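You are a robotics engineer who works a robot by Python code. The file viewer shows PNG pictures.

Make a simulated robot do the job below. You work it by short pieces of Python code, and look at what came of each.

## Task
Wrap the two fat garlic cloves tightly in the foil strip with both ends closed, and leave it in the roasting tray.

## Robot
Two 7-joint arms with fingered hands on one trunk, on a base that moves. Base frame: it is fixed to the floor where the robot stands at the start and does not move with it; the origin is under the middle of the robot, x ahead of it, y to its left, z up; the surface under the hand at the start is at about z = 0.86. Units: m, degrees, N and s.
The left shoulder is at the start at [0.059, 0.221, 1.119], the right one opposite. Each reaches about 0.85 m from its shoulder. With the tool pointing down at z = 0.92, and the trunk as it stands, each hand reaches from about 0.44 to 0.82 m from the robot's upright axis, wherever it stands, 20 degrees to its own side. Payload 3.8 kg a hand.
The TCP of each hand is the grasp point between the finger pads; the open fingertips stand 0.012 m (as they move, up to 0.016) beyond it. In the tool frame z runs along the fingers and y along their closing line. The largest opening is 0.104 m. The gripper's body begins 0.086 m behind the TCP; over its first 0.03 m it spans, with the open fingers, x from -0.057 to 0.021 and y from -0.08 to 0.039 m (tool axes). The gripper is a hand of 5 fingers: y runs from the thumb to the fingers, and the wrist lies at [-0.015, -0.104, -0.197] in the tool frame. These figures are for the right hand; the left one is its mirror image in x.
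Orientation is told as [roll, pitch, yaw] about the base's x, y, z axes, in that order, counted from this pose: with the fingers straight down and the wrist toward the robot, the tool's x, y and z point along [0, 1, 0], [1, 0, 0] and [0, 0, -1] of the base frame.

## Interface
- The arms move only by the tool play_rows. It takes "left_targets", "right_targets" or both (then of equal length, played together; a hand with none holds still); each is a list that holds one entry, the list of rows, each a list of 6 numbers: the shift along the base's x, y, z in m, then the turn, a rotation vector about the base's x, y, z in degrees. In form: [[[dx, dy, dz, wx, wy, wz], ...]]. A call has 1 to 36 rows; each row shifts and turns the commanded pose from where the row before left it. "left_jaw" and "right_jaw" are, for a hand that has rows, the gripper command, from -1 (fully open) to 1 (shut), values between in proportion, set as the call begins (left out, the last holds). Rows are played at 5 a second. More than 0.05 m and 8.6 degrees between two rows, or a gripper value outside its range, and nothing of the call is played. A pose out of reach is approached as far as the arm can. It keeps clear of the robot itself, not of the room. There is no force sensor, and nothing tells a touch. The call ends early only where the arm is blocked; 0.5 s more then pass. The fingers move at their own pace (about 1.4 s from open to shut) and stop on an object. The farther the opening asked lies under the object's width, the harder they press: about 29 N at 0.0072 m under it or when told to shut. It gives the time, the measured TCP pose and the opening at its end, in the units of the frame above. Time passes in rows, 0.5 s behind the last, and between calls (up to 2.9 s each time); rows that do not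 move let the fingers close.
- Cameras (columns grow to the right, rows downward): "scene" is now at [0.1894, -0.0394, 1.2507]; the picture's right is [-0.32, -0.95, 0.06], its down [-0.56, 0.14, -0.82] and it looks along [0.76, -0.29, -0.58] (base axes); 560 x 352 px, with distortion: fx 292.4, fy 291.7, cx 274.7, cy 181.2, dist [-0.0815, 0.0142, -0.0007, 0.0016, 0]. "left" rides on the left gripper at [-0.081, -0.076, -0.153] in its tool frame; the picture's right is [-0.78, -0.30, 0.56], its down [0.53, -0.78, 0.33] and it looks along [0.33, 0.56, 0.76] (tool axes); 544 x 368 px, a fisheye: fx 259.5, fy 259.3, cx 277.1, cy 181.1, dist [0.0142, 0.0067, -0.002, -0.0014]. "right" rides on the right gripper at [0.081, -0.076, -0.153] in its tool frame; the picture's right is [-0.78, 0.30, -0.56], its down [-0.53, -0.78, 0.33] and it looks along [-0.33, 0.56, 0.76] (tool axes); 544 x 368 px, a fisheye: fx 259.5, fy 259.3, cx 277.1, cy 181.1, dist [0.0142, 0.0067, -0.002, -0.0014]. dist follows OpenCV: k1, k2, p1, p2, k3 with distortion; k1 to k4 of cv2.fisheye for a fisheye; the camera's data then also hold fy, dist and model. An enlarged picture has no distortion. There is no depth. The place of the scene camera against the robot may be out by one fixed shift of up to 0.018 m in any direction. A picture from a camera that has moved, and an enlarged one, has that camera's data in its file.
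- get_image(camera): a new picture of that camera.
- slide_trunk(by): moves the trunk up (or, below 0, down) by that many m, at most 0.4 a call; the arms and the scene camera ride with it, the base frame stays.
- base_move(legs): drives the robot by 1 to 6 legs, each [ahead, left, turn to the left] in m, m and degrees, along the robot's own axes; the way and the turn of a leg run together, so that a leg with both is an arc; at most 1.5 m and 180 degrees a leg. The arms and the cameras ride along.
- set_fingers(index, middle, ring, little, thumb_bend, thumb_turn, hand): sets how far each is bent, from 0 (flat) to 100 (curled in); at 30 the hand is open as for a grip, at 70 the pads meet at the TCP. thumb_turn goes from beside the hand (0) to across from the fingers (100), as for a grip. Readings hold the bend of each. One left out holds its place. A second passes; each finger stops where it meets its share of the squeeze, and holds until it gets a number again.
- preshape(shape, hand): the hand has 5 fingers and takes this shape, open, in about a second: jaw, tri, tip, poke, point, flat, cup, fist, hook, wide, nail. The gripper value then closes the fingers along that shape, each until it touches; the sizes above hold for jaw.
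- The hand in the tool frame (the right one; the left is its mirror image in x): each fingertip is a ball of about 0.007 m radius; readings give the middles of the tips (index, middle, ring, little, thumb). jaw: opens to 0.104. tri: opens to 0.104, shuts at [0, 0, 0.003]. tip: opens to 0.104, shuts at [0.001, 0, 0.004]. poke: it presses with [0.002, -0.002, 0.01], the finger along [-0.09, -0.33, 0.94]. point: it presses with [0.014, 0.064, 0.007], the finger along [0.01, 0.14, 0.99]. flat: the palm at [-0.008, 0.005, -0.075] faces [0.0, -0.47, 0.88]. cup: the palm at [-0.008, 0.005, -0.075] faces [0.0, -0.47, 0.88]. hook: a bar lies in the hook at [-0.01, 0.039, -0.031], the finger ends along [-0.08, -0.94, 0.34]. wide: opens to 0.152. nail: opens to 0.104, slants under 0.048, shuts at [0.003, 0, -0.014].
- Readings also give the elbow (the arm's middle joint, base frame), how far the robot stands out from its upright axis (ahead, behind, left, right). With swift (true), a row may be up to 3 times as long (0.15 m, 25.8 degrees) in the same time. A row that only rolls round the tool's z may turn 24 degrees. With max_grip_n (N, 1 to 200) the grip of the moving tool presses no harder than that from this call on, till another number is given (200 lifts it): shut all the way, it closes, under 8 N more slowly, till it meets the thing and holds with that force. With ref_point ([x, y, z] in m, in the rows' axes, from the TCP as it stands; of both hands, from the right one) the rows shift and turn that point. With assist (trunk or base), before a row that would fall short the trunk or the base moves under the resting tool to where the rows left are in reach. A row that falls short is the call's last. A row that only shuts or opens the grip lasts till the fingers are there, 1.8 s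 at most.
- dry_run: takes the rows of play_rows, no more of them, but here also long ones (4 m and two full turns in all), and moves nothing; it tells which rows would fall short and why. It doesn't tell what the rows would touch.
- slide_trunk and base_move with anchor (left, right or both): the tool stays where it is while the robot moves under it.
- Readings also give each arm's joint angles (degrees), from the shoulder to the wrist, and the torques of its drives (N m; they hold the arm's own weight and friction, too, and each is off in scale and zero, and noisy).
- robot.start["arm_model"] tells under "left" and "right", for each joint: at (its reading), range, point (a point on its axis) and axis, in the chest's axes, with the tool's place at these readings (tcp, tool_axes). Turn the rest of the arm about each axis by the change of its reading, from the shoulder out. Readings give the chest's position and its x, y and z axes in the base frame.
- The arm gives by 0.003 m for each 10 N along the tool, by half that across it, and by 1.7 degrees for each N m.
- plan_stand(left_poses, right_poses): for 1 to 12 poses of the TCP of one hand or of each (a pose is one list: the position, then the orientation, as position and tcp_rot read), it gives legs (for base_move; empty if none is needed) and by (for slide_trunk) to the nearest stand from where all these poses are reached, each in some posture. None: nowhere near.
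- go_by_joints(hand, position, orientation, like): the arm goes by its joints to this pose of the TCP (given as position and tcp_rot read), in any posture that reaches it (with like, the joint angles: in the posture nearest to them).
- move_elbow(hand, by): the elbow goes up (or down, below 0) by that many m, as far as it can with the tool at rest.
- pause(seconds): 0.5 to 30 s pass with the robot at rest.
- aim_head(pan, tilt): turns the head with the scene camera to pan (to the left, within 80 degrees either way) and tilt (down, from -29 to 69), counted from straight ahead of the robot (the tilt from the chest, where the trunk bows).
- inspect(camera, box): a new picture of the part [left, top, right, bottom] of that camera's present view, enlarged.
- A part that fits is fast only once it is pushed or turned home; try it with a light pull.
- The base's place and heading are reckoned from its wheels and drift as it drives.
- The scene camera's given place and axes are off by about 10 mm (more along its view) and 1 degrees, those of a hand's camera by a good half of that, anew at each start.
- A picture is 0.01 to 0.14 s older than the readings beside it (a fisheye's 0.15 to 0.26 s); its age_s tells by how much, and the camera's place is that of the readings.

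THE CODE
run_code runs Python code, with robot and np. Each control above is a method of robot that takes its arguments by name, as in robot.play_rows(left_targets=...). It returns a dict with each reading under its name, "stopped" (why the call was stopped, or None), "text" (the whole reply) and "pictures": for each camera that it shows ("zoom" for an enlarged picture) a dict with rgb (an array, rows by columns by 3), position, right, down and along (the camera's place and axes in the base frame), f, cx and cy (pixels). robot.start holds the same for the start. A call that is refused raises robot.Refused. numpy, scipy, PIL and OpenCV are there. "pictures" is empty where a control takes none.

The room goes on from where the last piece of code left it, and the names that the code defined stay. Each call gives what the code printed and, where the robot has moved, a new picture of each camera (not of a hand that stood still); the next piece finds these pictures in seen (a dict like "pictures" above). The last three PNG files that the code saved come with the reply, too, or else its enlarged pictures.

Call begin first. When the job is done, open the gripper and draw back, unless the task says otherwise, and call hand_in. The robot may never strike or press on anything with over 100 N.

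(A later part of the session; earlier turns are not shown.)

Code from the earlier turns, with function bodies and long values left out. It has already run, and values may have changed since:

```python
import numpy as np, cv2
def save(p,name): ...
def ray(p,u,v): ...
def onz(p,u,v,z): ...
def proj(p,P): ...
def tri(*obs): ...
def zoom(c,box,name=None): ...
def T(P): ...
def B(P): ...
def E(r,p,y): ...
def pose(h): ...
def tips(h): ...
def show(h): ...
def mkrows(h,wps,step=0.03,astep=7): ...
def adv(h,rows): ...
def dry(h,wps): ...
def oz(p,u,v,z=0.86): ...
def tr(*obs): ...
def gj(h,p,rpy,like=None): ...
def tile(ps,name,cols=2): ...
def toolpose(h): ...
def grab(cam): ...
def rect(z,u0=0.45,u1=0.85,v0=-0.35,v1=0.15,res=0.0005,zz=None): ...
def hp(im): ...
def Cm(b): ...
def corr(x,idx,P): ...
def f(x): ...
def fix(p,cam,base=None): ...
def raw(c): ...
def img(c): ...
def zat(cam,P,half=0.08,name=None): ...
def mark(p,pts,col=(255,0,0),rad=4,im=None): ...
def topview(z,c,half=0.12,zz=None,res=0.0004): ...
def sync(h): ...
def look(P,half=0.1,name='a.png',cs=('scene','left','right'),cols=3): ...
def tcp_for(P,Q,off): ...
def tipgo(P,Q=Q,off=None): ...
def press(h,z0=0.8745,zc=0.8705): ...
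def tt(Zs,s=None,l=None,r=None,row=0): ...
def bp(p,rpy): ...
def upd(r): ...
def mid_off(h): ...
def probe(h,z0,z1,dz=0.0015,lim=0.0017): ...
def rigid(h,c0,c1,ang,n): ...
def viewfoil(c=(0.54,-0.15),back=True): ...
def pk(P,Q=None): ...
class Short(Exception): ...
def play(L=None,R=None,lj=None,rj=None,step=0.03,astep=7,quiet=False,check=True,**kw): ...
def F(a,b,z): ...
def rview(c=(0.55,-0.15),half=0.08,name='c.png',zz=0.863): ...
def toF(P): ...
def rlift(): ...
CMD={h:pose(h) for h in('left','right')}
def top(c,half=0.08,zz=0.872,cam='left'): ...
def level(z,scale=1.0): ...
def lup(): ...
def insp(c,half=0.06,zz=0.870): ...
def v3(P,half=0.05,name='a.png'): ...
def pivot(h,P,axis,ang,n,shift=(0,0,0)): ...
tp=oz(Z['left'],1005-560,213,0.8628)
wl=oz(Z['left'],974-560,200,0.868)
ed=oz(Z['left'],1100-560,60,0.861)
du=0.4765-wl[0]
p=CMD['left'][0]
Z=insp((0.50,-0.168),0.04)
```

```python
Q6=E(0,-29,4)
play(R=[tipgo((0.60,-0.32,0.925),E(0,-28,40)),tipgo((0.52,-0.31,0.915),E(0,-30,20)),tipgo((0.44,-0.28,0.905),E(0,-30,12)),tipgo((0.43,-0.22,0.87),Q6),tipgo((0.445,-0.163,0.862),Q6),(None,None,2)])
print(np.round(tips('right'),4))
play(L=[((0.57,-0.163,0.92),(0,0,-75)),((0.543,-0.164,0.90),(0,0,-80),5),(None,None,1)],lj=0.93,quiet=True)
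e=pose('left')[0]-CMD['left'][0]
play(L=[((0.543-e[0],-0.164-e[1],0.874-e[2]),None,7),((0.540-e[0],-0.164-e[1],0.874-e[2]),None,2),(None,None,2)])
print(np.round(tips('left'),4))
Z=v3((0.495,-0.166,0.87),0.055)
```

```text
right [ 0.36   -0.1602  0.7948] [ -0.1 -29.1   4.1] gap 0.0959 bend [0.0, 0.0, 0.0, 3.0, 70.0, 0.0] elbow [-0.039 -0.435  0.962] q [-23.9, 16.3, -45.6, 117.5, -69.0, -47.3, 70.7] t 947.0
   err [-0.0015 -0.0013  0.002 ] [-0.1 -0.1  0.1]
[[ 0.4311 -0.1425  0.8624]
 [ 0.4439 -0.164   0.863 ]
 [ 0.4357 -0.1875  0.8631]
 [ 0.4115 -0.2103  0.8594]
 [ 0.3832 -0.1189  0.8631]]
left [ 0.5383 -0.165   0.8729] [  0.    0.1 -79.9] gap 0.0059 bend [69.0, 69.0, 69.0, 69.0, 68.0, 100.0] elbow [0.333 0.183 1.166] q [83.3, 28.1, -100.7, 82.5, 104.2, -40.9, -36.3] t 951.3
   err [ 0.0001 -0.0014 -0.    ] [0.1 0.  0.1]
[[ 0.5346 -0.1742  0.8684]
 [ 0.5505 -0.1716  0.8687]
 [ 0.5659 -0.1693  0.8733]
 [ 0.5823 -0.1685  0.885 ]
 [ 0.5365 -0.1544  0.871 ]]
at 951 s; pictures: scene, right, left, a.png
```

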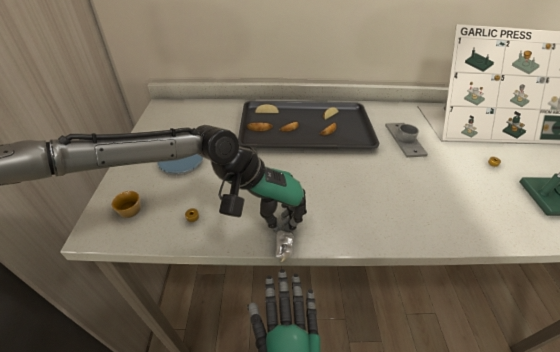

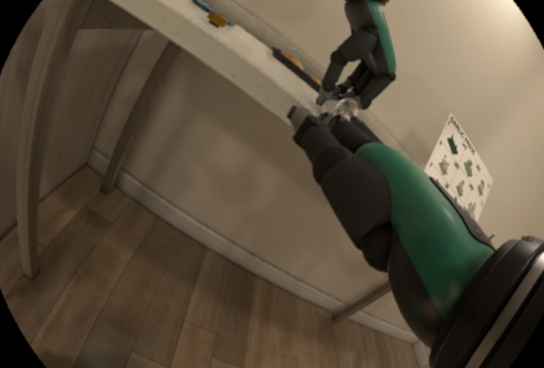

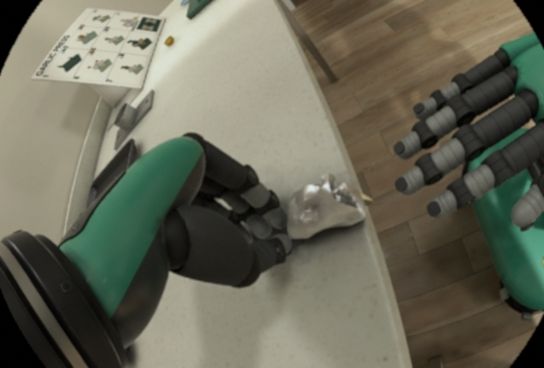

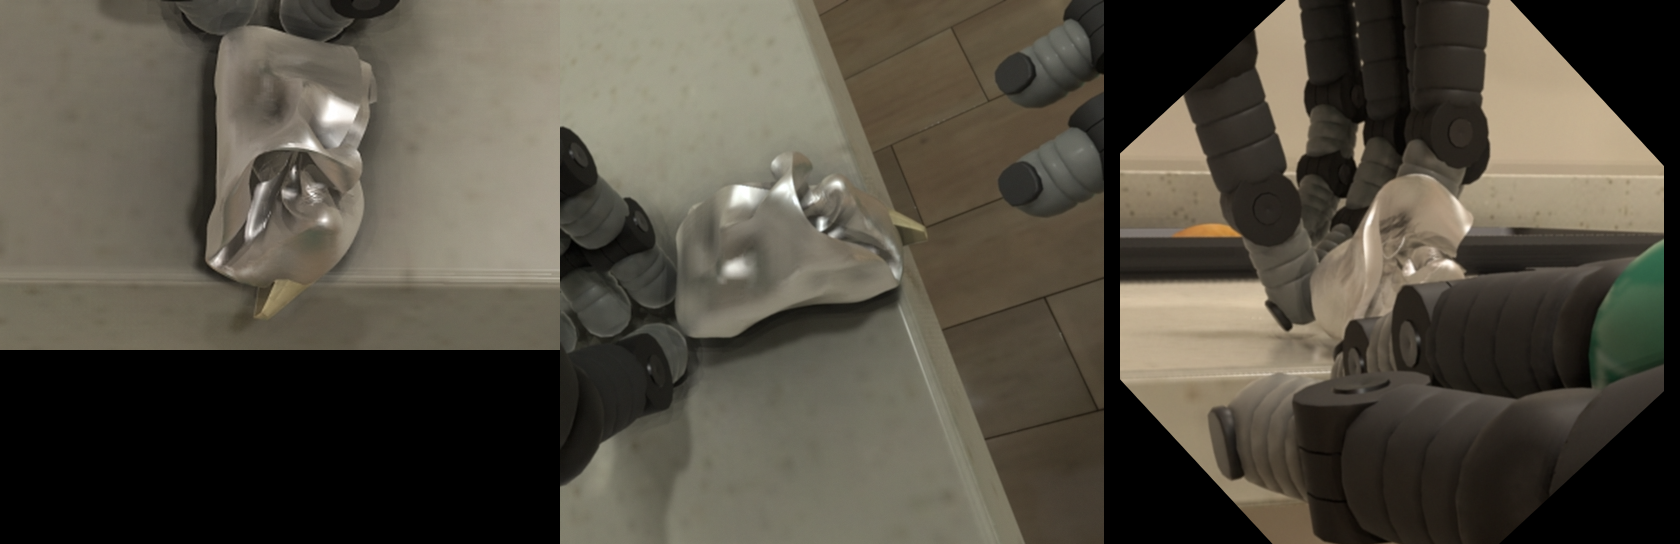

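```python
def rmove(d,n=3,w=2):
    p,R=CMD['right']; play(R=[(p+np.array(d),None,n),(None,None,w)],quiet=True); print('R mid',np.round(tips('right')[1],4))
rmove((0.015,0,0),5)
Z=v3((0.474,-0.165,0.866),0.03)
```

```text
R mid [ 0.4602 -0.1646  0.8619]
at 953 s; pictures: scene, right, a.png
```

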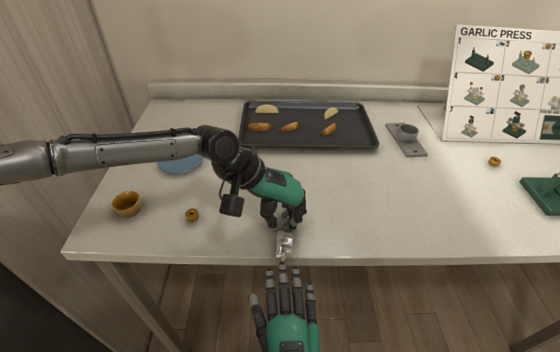

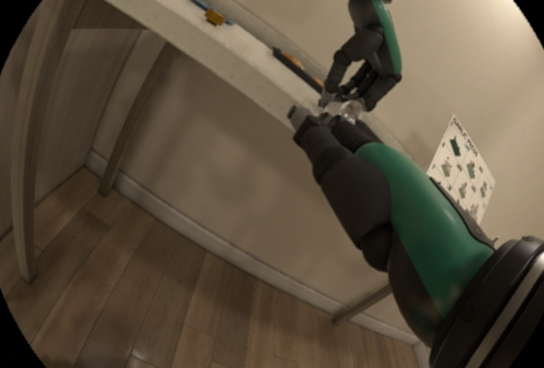

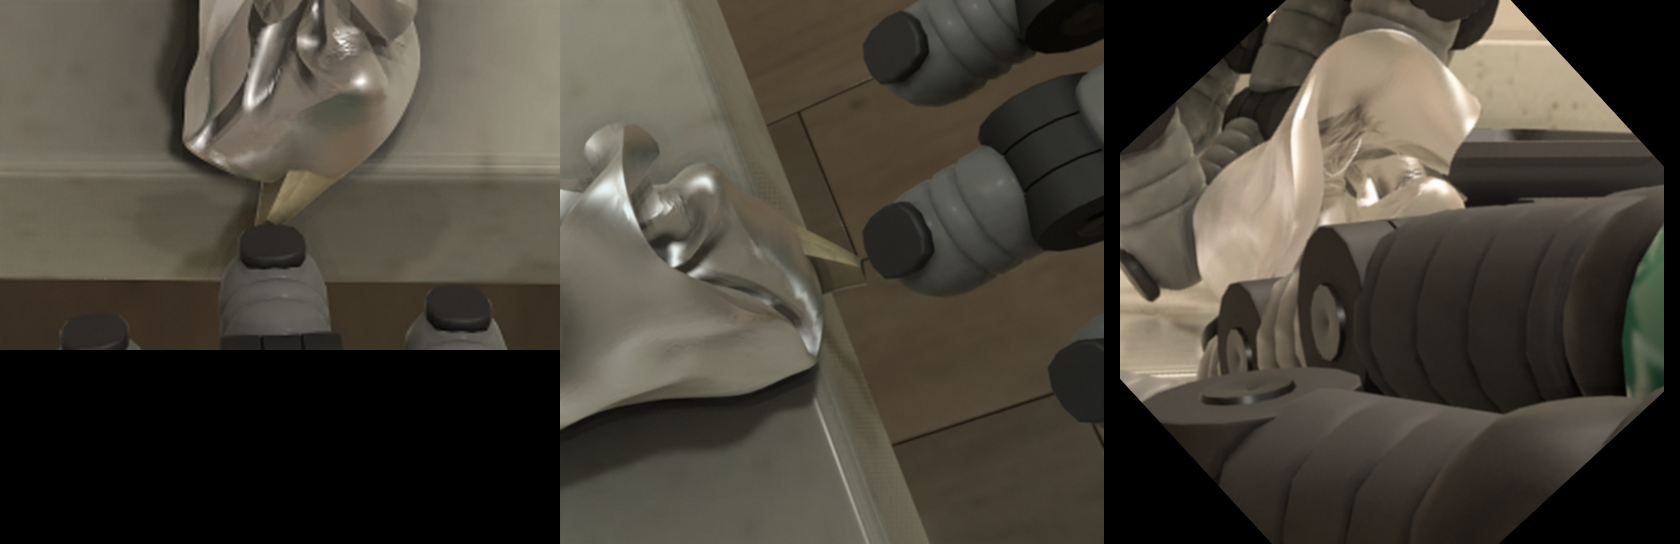

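```python
rmove((0.005,-0.0005,-0.0008),4)
v3((0.49,-0.167,0.868),0.04,'b.png')
rmove((0.004,-0.001,0),4)
Z=v3((0.49,-0.167,0.868),0.04)
```

```text
R mid [ 0.465  -0.1642  0.861 ]
R mid [ 0.4687 -0.1645  0.8612]
at 957 s; pictures: scene, right, b.png, a.png
```

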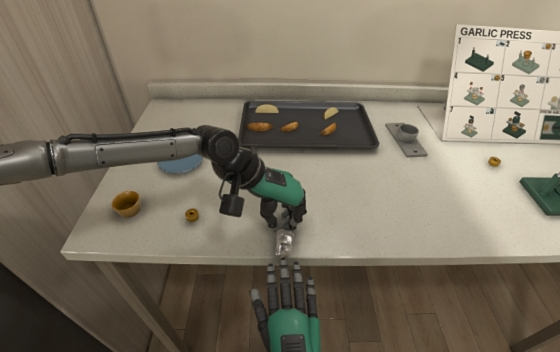

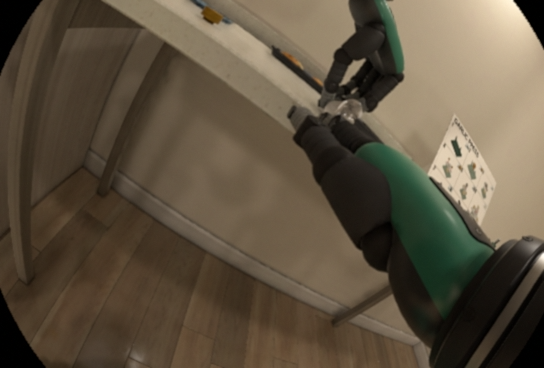

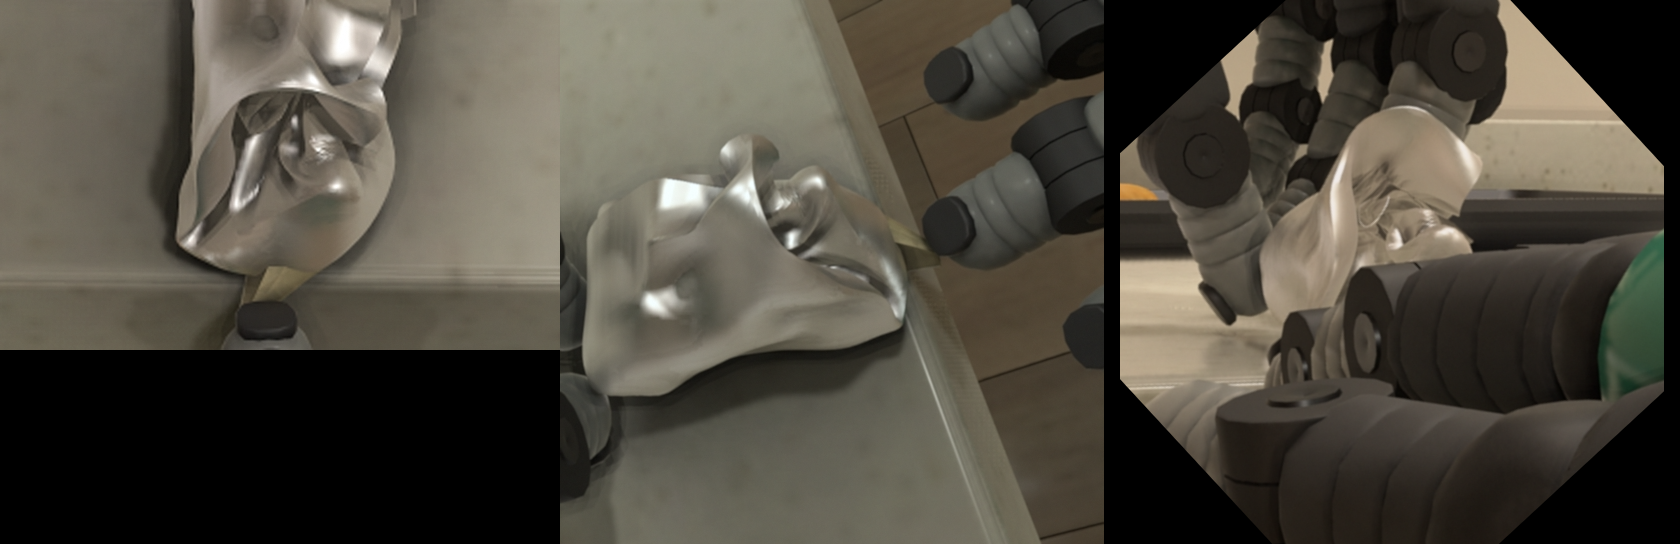

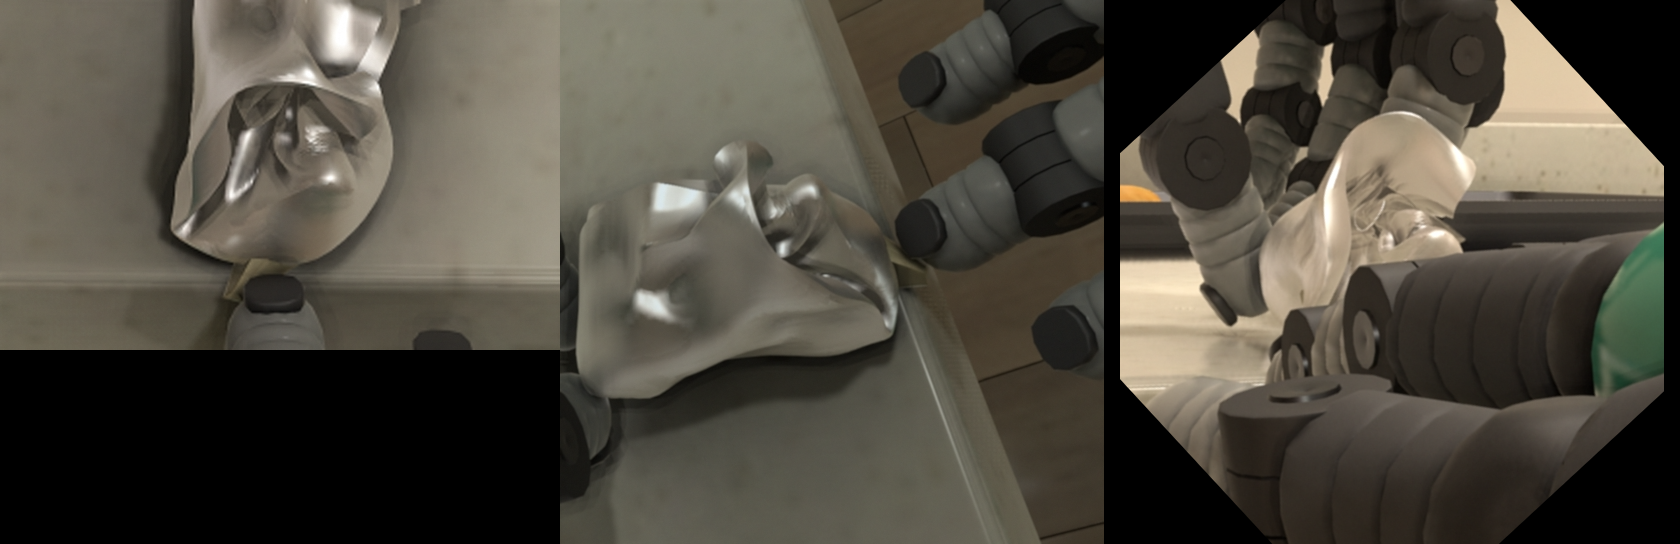

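```python
rmove((-0.008,0.003,0),3,0); rmove((0,0.0045,0),2,1)
p=CMD['left'][0]; play(L=[(p+[-0.005,0,0.0005],None,4),(None,None,1)])
v3((0.485,-0.165,0.868),0.04,'b.png')
rmove((0.005,-0.0005,0),4)
Z=v3((0.485,-0.165,0.868),0.04)
```

```text
code6:30: RuntimeWarning: invalid value encountered in divide
  rows+=[list(B((q-p)/n))+list(B(rv/n))]*n
R mid [ 0.4618 -0.1617  0.8604]
R mid [ 0.4606 -0.1572  0.8604]
left [ 0.5345 -0.1629  0.8729] [  0.    0.1 -79.9] gap 0.0059 bend [69.0, 69.0, 69.0, 69.0, 68.0, 100.0] elbow [0.335 0.189 1.17 ] q [83.4, 28.7, -101.1, 84.0, 103.4, -40.5, -35.1] t 962.3
   err [ 0.0013  0.0007 -0.0005] [0.1 0.  0.1]
R mid [ 0.4662 -0.158   0.8592]
at 964 s; pictures: scene, right, left, b.png, a.png
```

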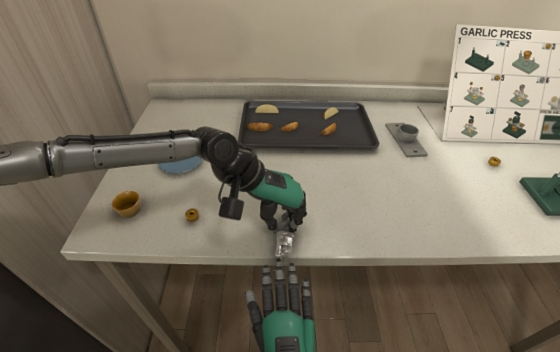

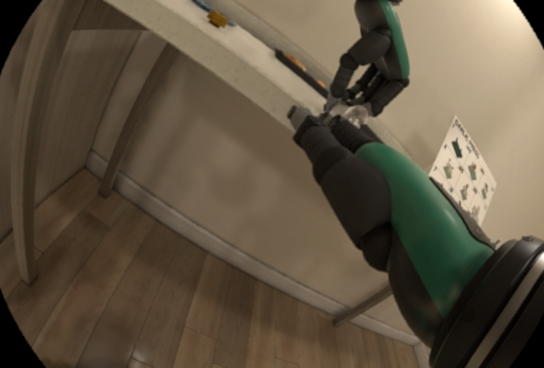

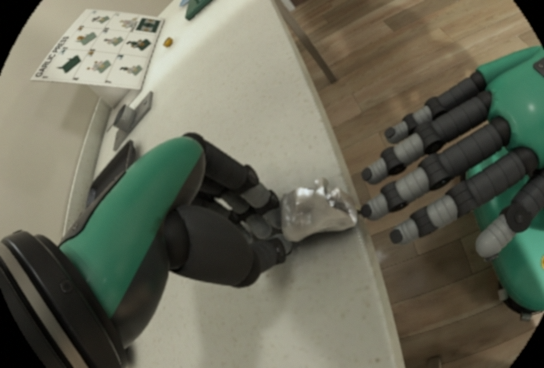

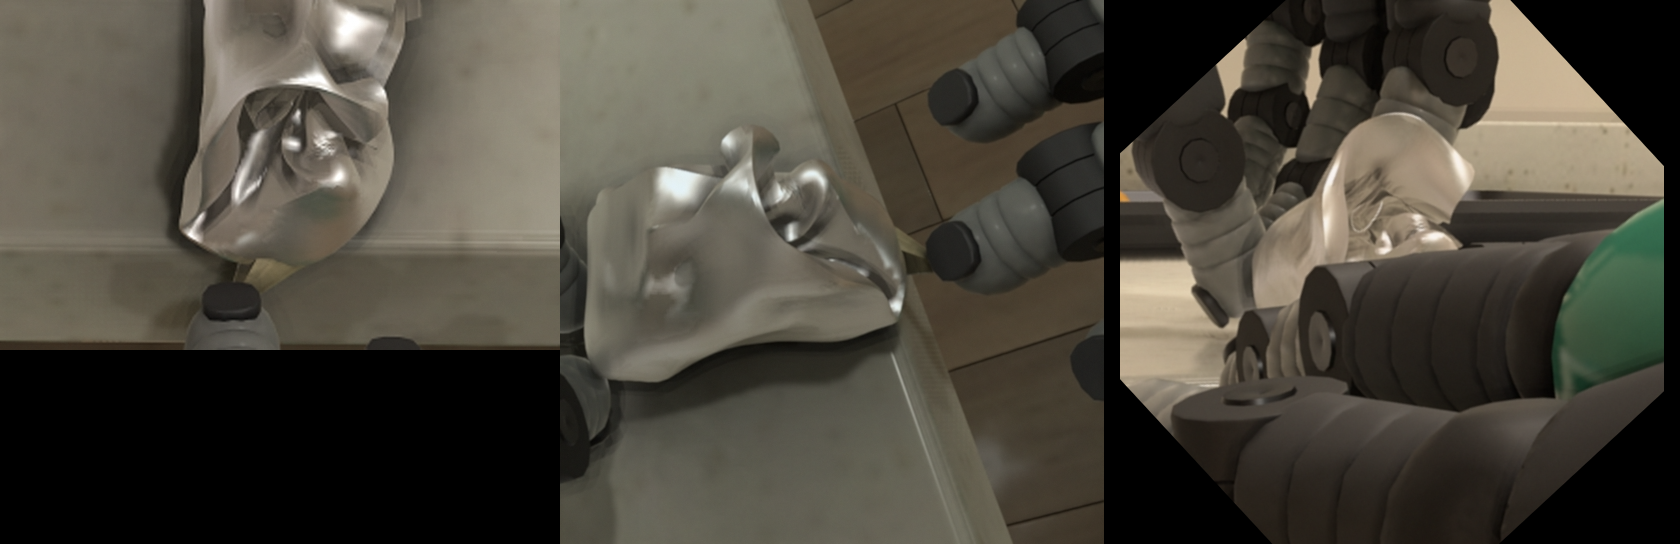

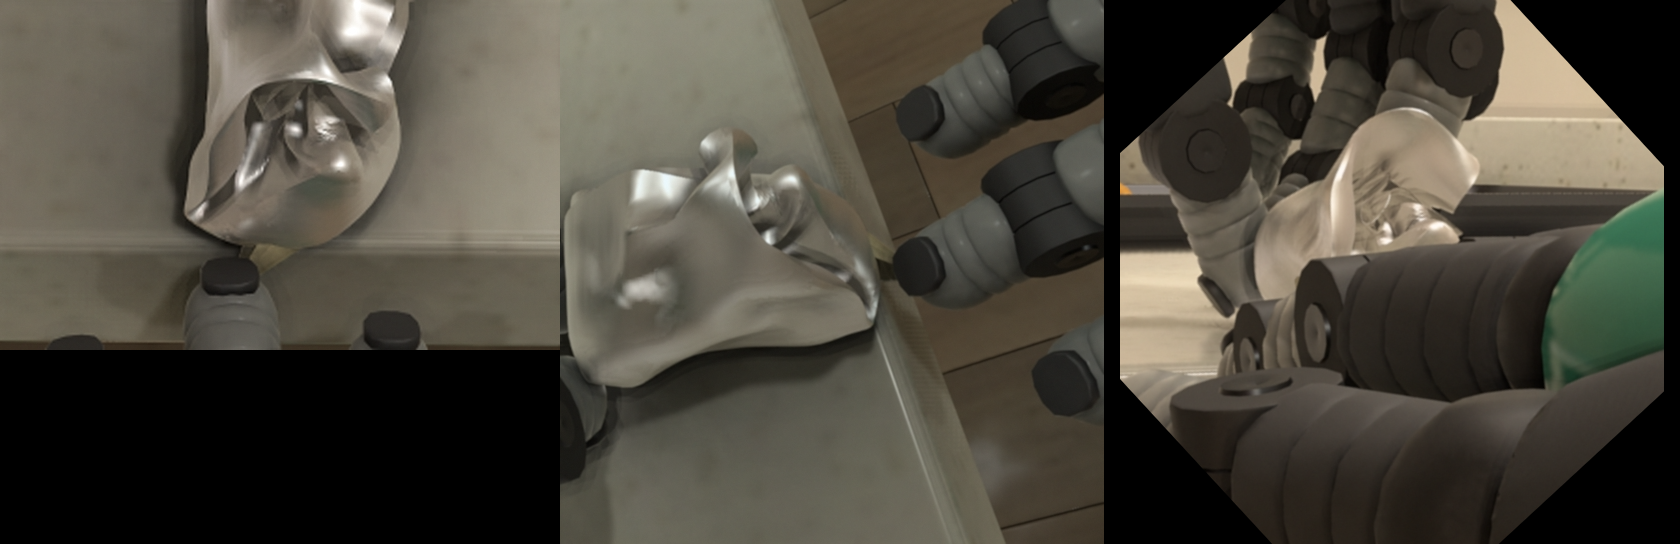

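```python
p=CMD['left'][0]; play(L=[(p+[-0.004,0,0],None,4),(None,None,1)])
v3((0.495,-0.165,0.868),0.05,'b.png')
p=CMD['left'][0]; play(L=[(p+[-0.003,0,0],None,4),(None,None,1)])
print(np.round(tips('left'),4),np.round(tips('right')[1],4))
Z=v3((0.495,-0.165,0.868),0.05)
```

```text
left [ 0.53   -0.1617  0.8748] [  0.    0.1 -79.9] gap 0.0059 bend [69.0, 69.0, 69.0, 69.0, 68.0, 100.0] elbow [0.333 0.19  1.172] q [83.7, 29.3, -101.3, 85.3, 102.8, -40.2, -34.2] t 967.2
   err [0.0008 0.0019 0.0014] [0.1 0.  0.1]
left [ 0.5281 -0.1632  0.8739] [  0.    0.1 -79.9] gap 0.0059 bend [69.0, 69.0, 69.0, 69.0, 68.0, 100.0] elbow [0.331 0.191 1.169] q [83.7, 29.6, -101.5, 86.1, 102.3, -40.0, -33.5] t 968.6
   err [0.002  0.0003 0.0005] [0.1 0.  0.1]
[[ 0.5245 -0.1724  0.8694]
 [ 0.5404 -0.1699  0.8697]
 [ 0.5557 -0.1675  0.8743]
 [ 0.5721 -0.1667  0.886 ]
 [ 0.5263 -0.1526  0.872 ]] [ 0.4663 -0.1593  0.858 ]
at 969 s; pictures: scene, left, b.png, a.png
```

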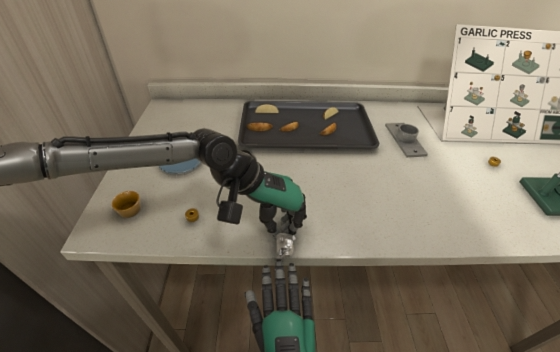

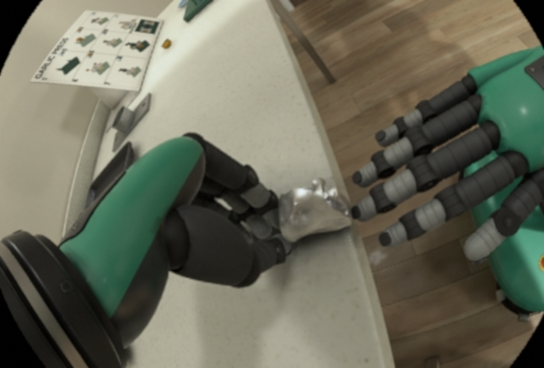

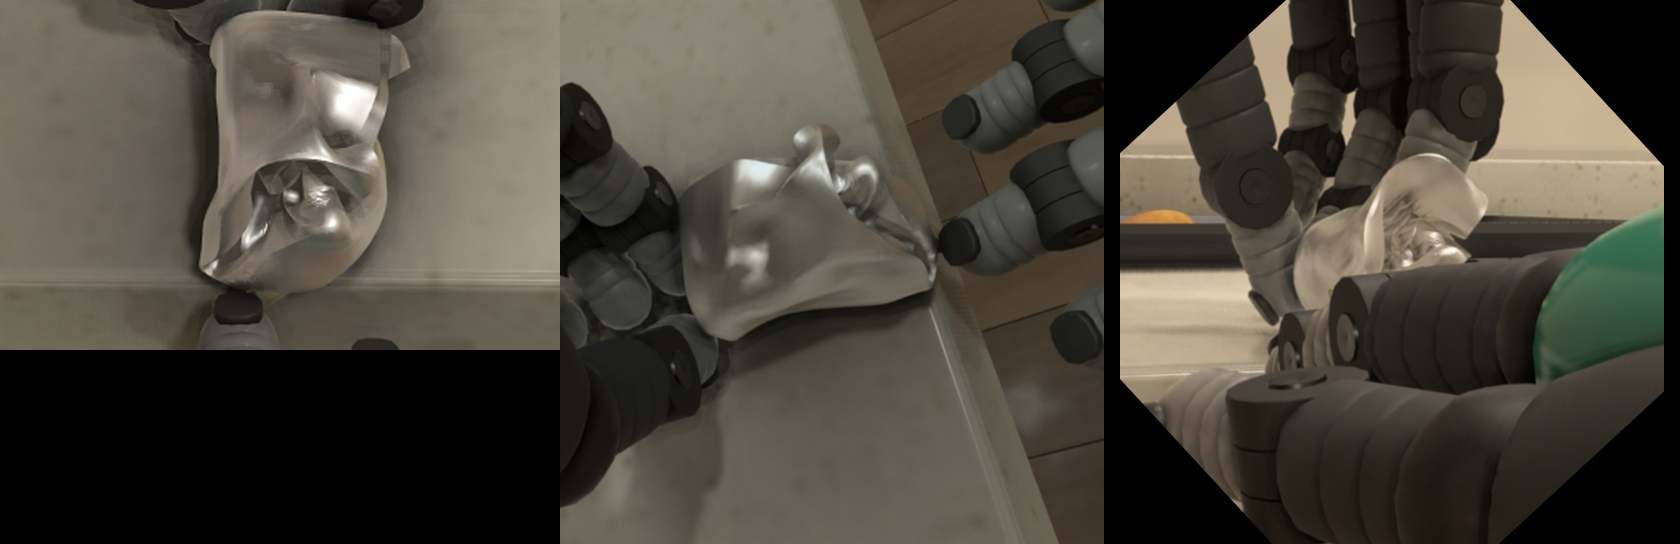

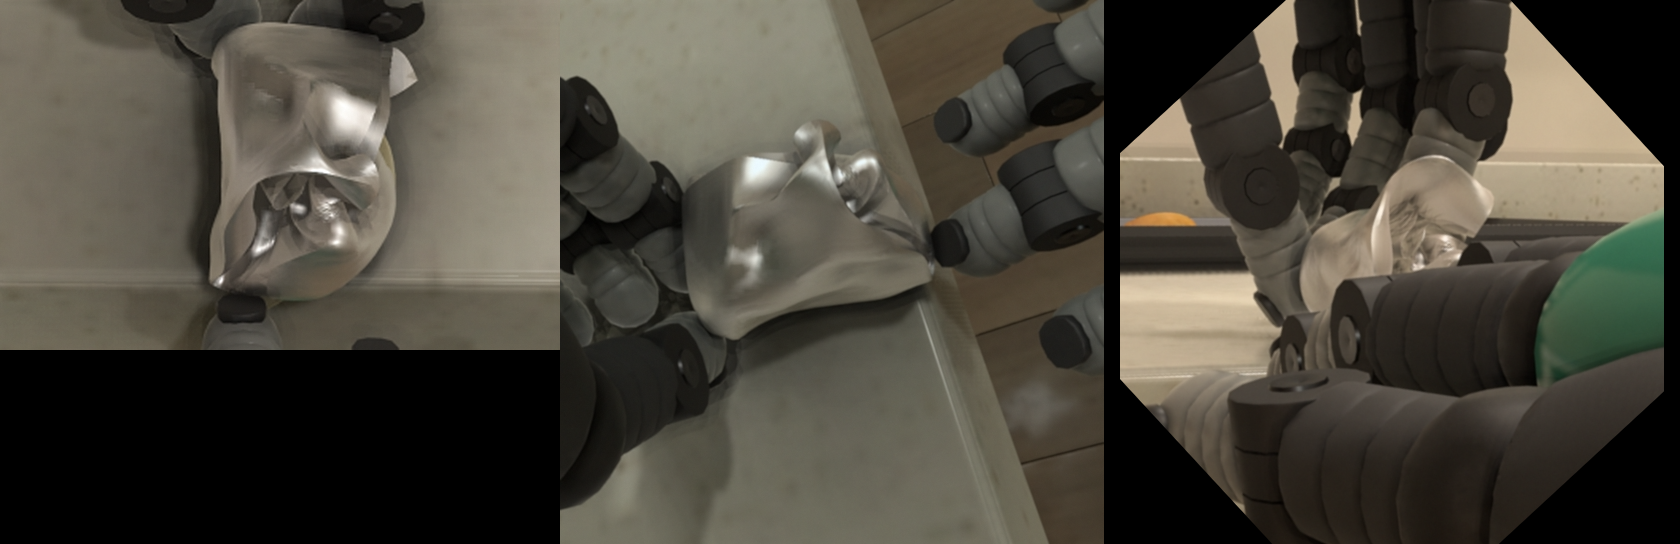

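```python
p=CMD['left'][0]
play(L=[(p+[0.012,0,0.0],None,4),(p+[0.03,0,0.02],None,3),((0.58,-0.16,0.925),(0,0,-68)),((0.605,-0.16,0.925),(0,0,-55)),(None,None,1)],quiet=True)
rmove((-0.025,0,0),4,1)
play(R=[tipgo((0.43,-0.24,0.865),Q6),tipgo((0.44,-0.28,0.905),E(0,-30,12)),tipgo((0.50,-0.30,0.895),E(0,-30,25)),(None,None,2)],quiet=True)
Z=insp((0.495,-0.168),0.035)
```

```text
R mid [ 0.4405 -0.1578  0.861 ]
at 975 s; pictures: scene, right, left, a.png
```

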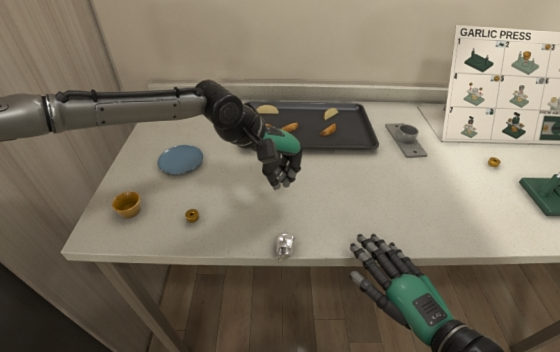

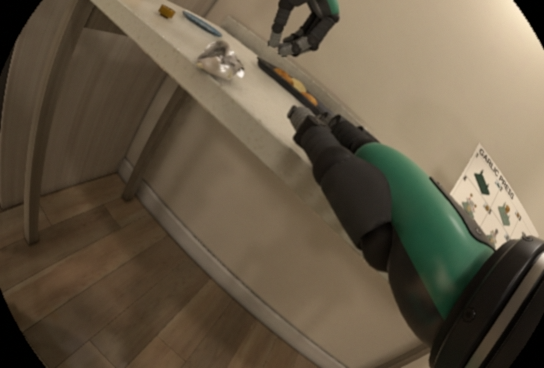

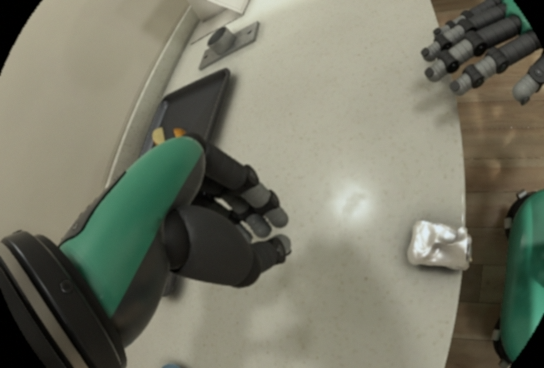

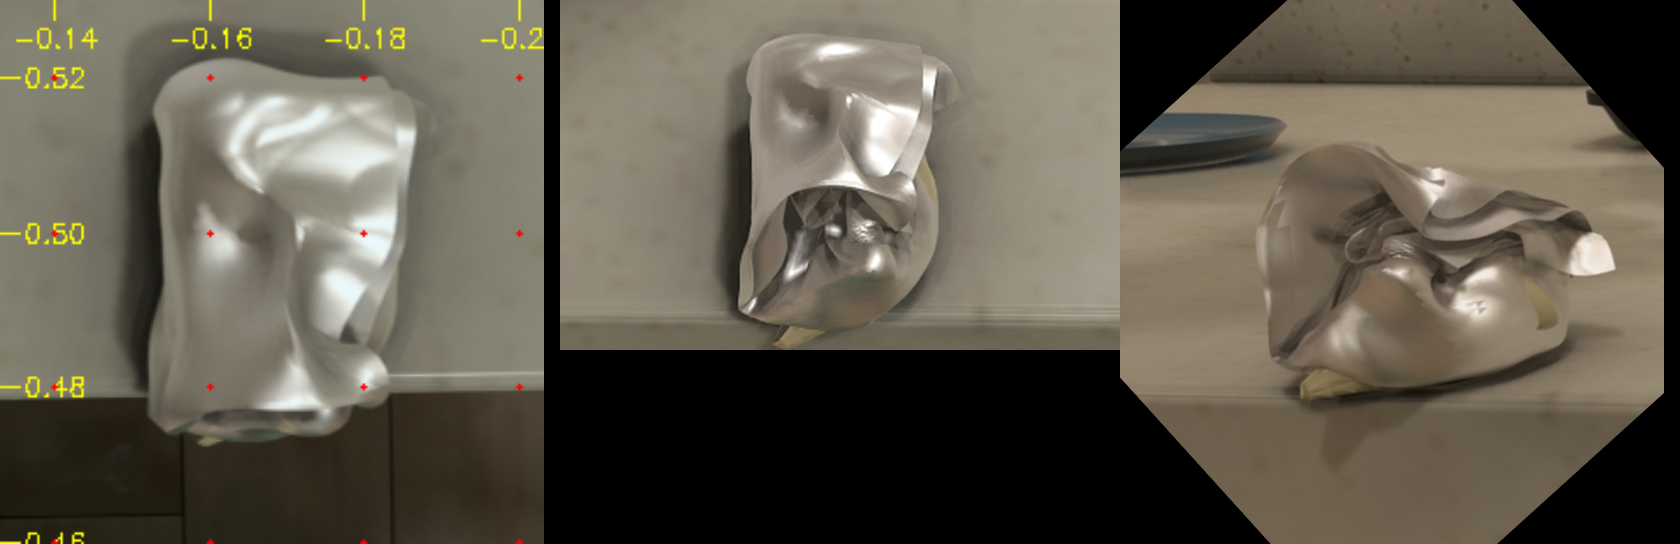

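```python
Q7=E(0,-15,4)
play(R=[tipgo((0.44,-0.27,0.90),E(0,-25,12)),tipgo((0.44,-0.167,0.885),Q7),tipgo((0.455,-0.167,0.870),Q7)+(4,),(None,None,2)],quiet=True)
print(np.round(tips('right'),4))
d=np.array([0.462,-0.1665,0.8705])-tips('right')[1]
rmove(d,3,1); rmove((0.034,0,0),14,1); rmove((-0.015,0,0.005),4,1)
Z=insp((0.522,-0.168),0.04)
```

```text
[[ 0.4414 -0.1461  0.8724]
 [ 0.4536 -0.1674  0.8701]
 [ 0.4459 -0.1911  0.8725]
 [ 0.4222 -0.2138  0.8749]
 [ 0.395  -0.1223  0.8842]]
R mid [ 0.4629 -0.1679  0.8696]
R mid [ 0.4953 -0.1666  0.8697]
R mid [ 0.4806 -0.166   0.8756]
at 984 s; pictures: scene, right, a.png
```

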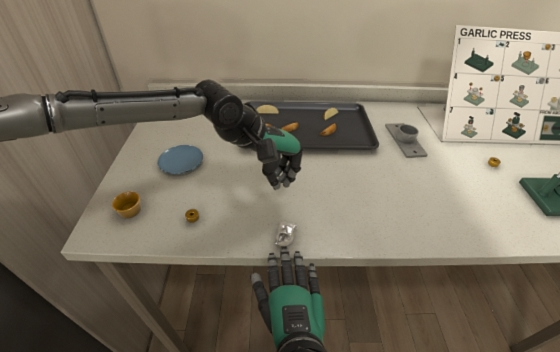

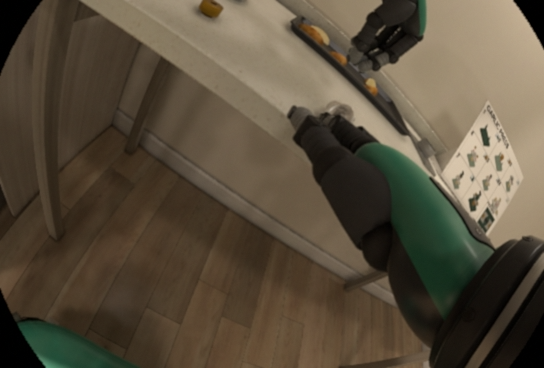

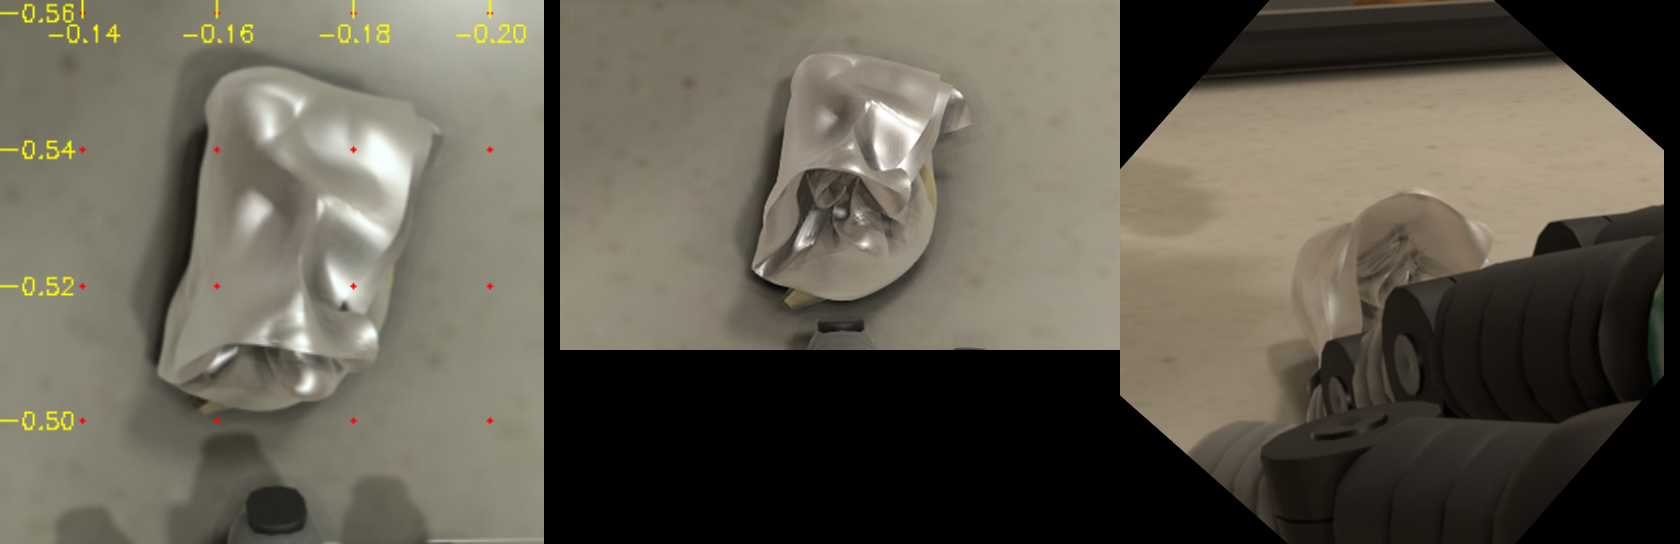

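```python
play(L=[((0.575,-0.168,0.92),(0,0,-80)),((0.549,-0.172,0.905),(0,0,-90),5),(None,None,1)],lj=0.95,quiet=True)
e=pose('left')[0]-CMD['left'][0]
play(L=[((0.548-e[0],-0.172-e[1],0.892-e[2]),None,5),(None,None,1)])
print(np.round(tips('left'),4))
d=np.array([0.485,-0.166,0.906])-tips('right')[1]; rmove(d,5,1)
d=np.array([0.512,-0.166,0.905])-tips('right')[1]; rmove(d,5,1)
rmove((0,0,-0.012),5,1)
Z=v3((0.52,-0.168,0.876),0.045)
```

```text
left [ 0.5456 -0.1718  0.8925] [  0.    0.3 -89.9] gap 0.0014 bend [69.0, 69.0, 69.0, 69.0, 70.0, 100.0] elbow [0.344 0.166 1.166] q [82.2, 24.1, -95.8, 75.4, 110.5, -50.3, -50.7] t 987.2
   err [0.     0.0015 0.0011] [0.3 0.  0.1]
[[ 0.5394 -0.1795  0.8887]
 [ 0.557  -0.1802  0.888 ]
 [ 0.572  -0.1809  0.8929]
 [ 0.5883 -0.1829  0.9045]
 [ 0.5456 -0.1626  0.8895]]
R mid [ 0.4854 -0.167   0.9058]
R mid [ 0.5111 -0.1662  0.9051]
R mid [ 0.5118 -0.1655  0.8912]
at 992 s; pictures: scene, right, left, a.png
```

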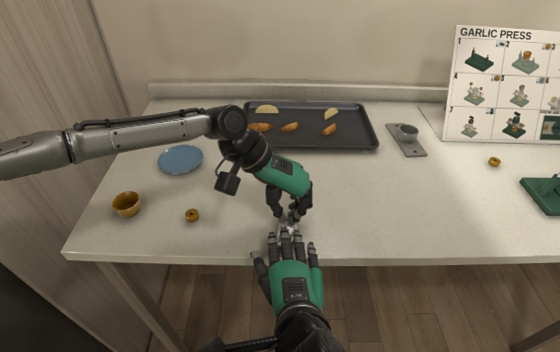

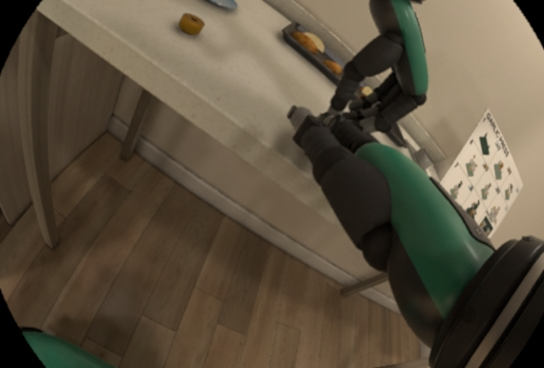

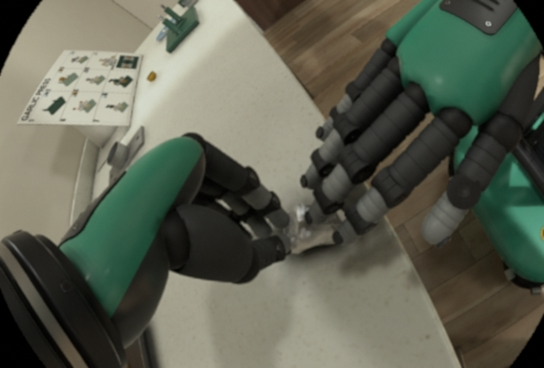

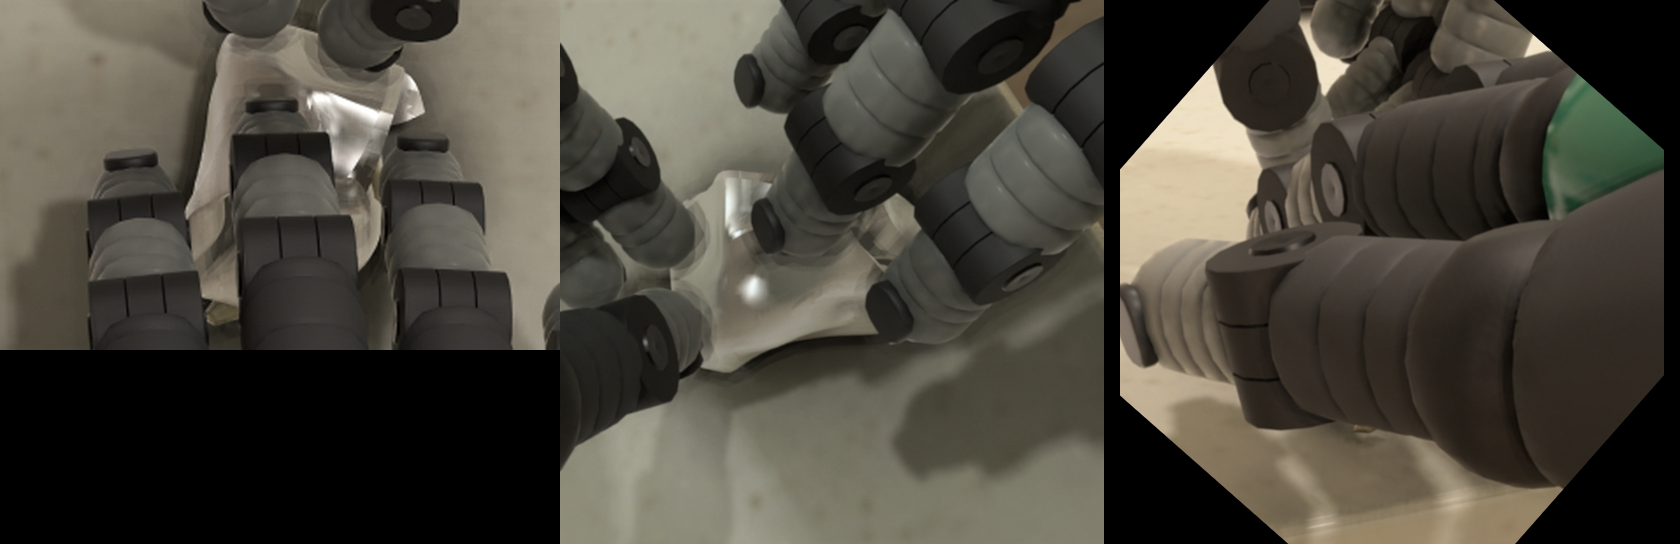

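```python
for i in range(3):
    rmove((-0.0015,0,-0.002),2,1); print(np.round(pose('right')[0]-CMD['right'][0],4))
v3((0.52,-0.168,0.876),0.045,'b.png')
rmove((0,0,0.02),5,0+1)
play(R=[tipgo((0.48,-0.22,0.91),E(0,-22,12)),tipgo((0.52,-0.30,0.895),E(0,-30,25)),(None,None,2)],quiet=True)
p=CMD['left'][0]
play(L=[(p+[0,0,0.012],None,4),(p+[0.01,0,0.035],None,3),((0.60,-0.16,0.925),(0,0,-68)),((0.63,-0.16,0.925),(0,0,-55)),(None,None,1)],quiet=True)
Z=insp((0.522,-0.168),0.035)
```

```text
R mid [ 0.5114 -0.166   0.892 ]
[-0.     -0.0008  0.0013]
R mid [ 0.5086 -0.1648  0.8901]
[-0.0013  0.0005  0.0014]
R mid [ 0.5067 -0.1663  0.8866]
[-0.0017 -0.001  -0.0001]
R mid [ 0.5074 -0.1654  0.9073]
at 1002 s; pictures: scene, right, left, b.png, a.png
```

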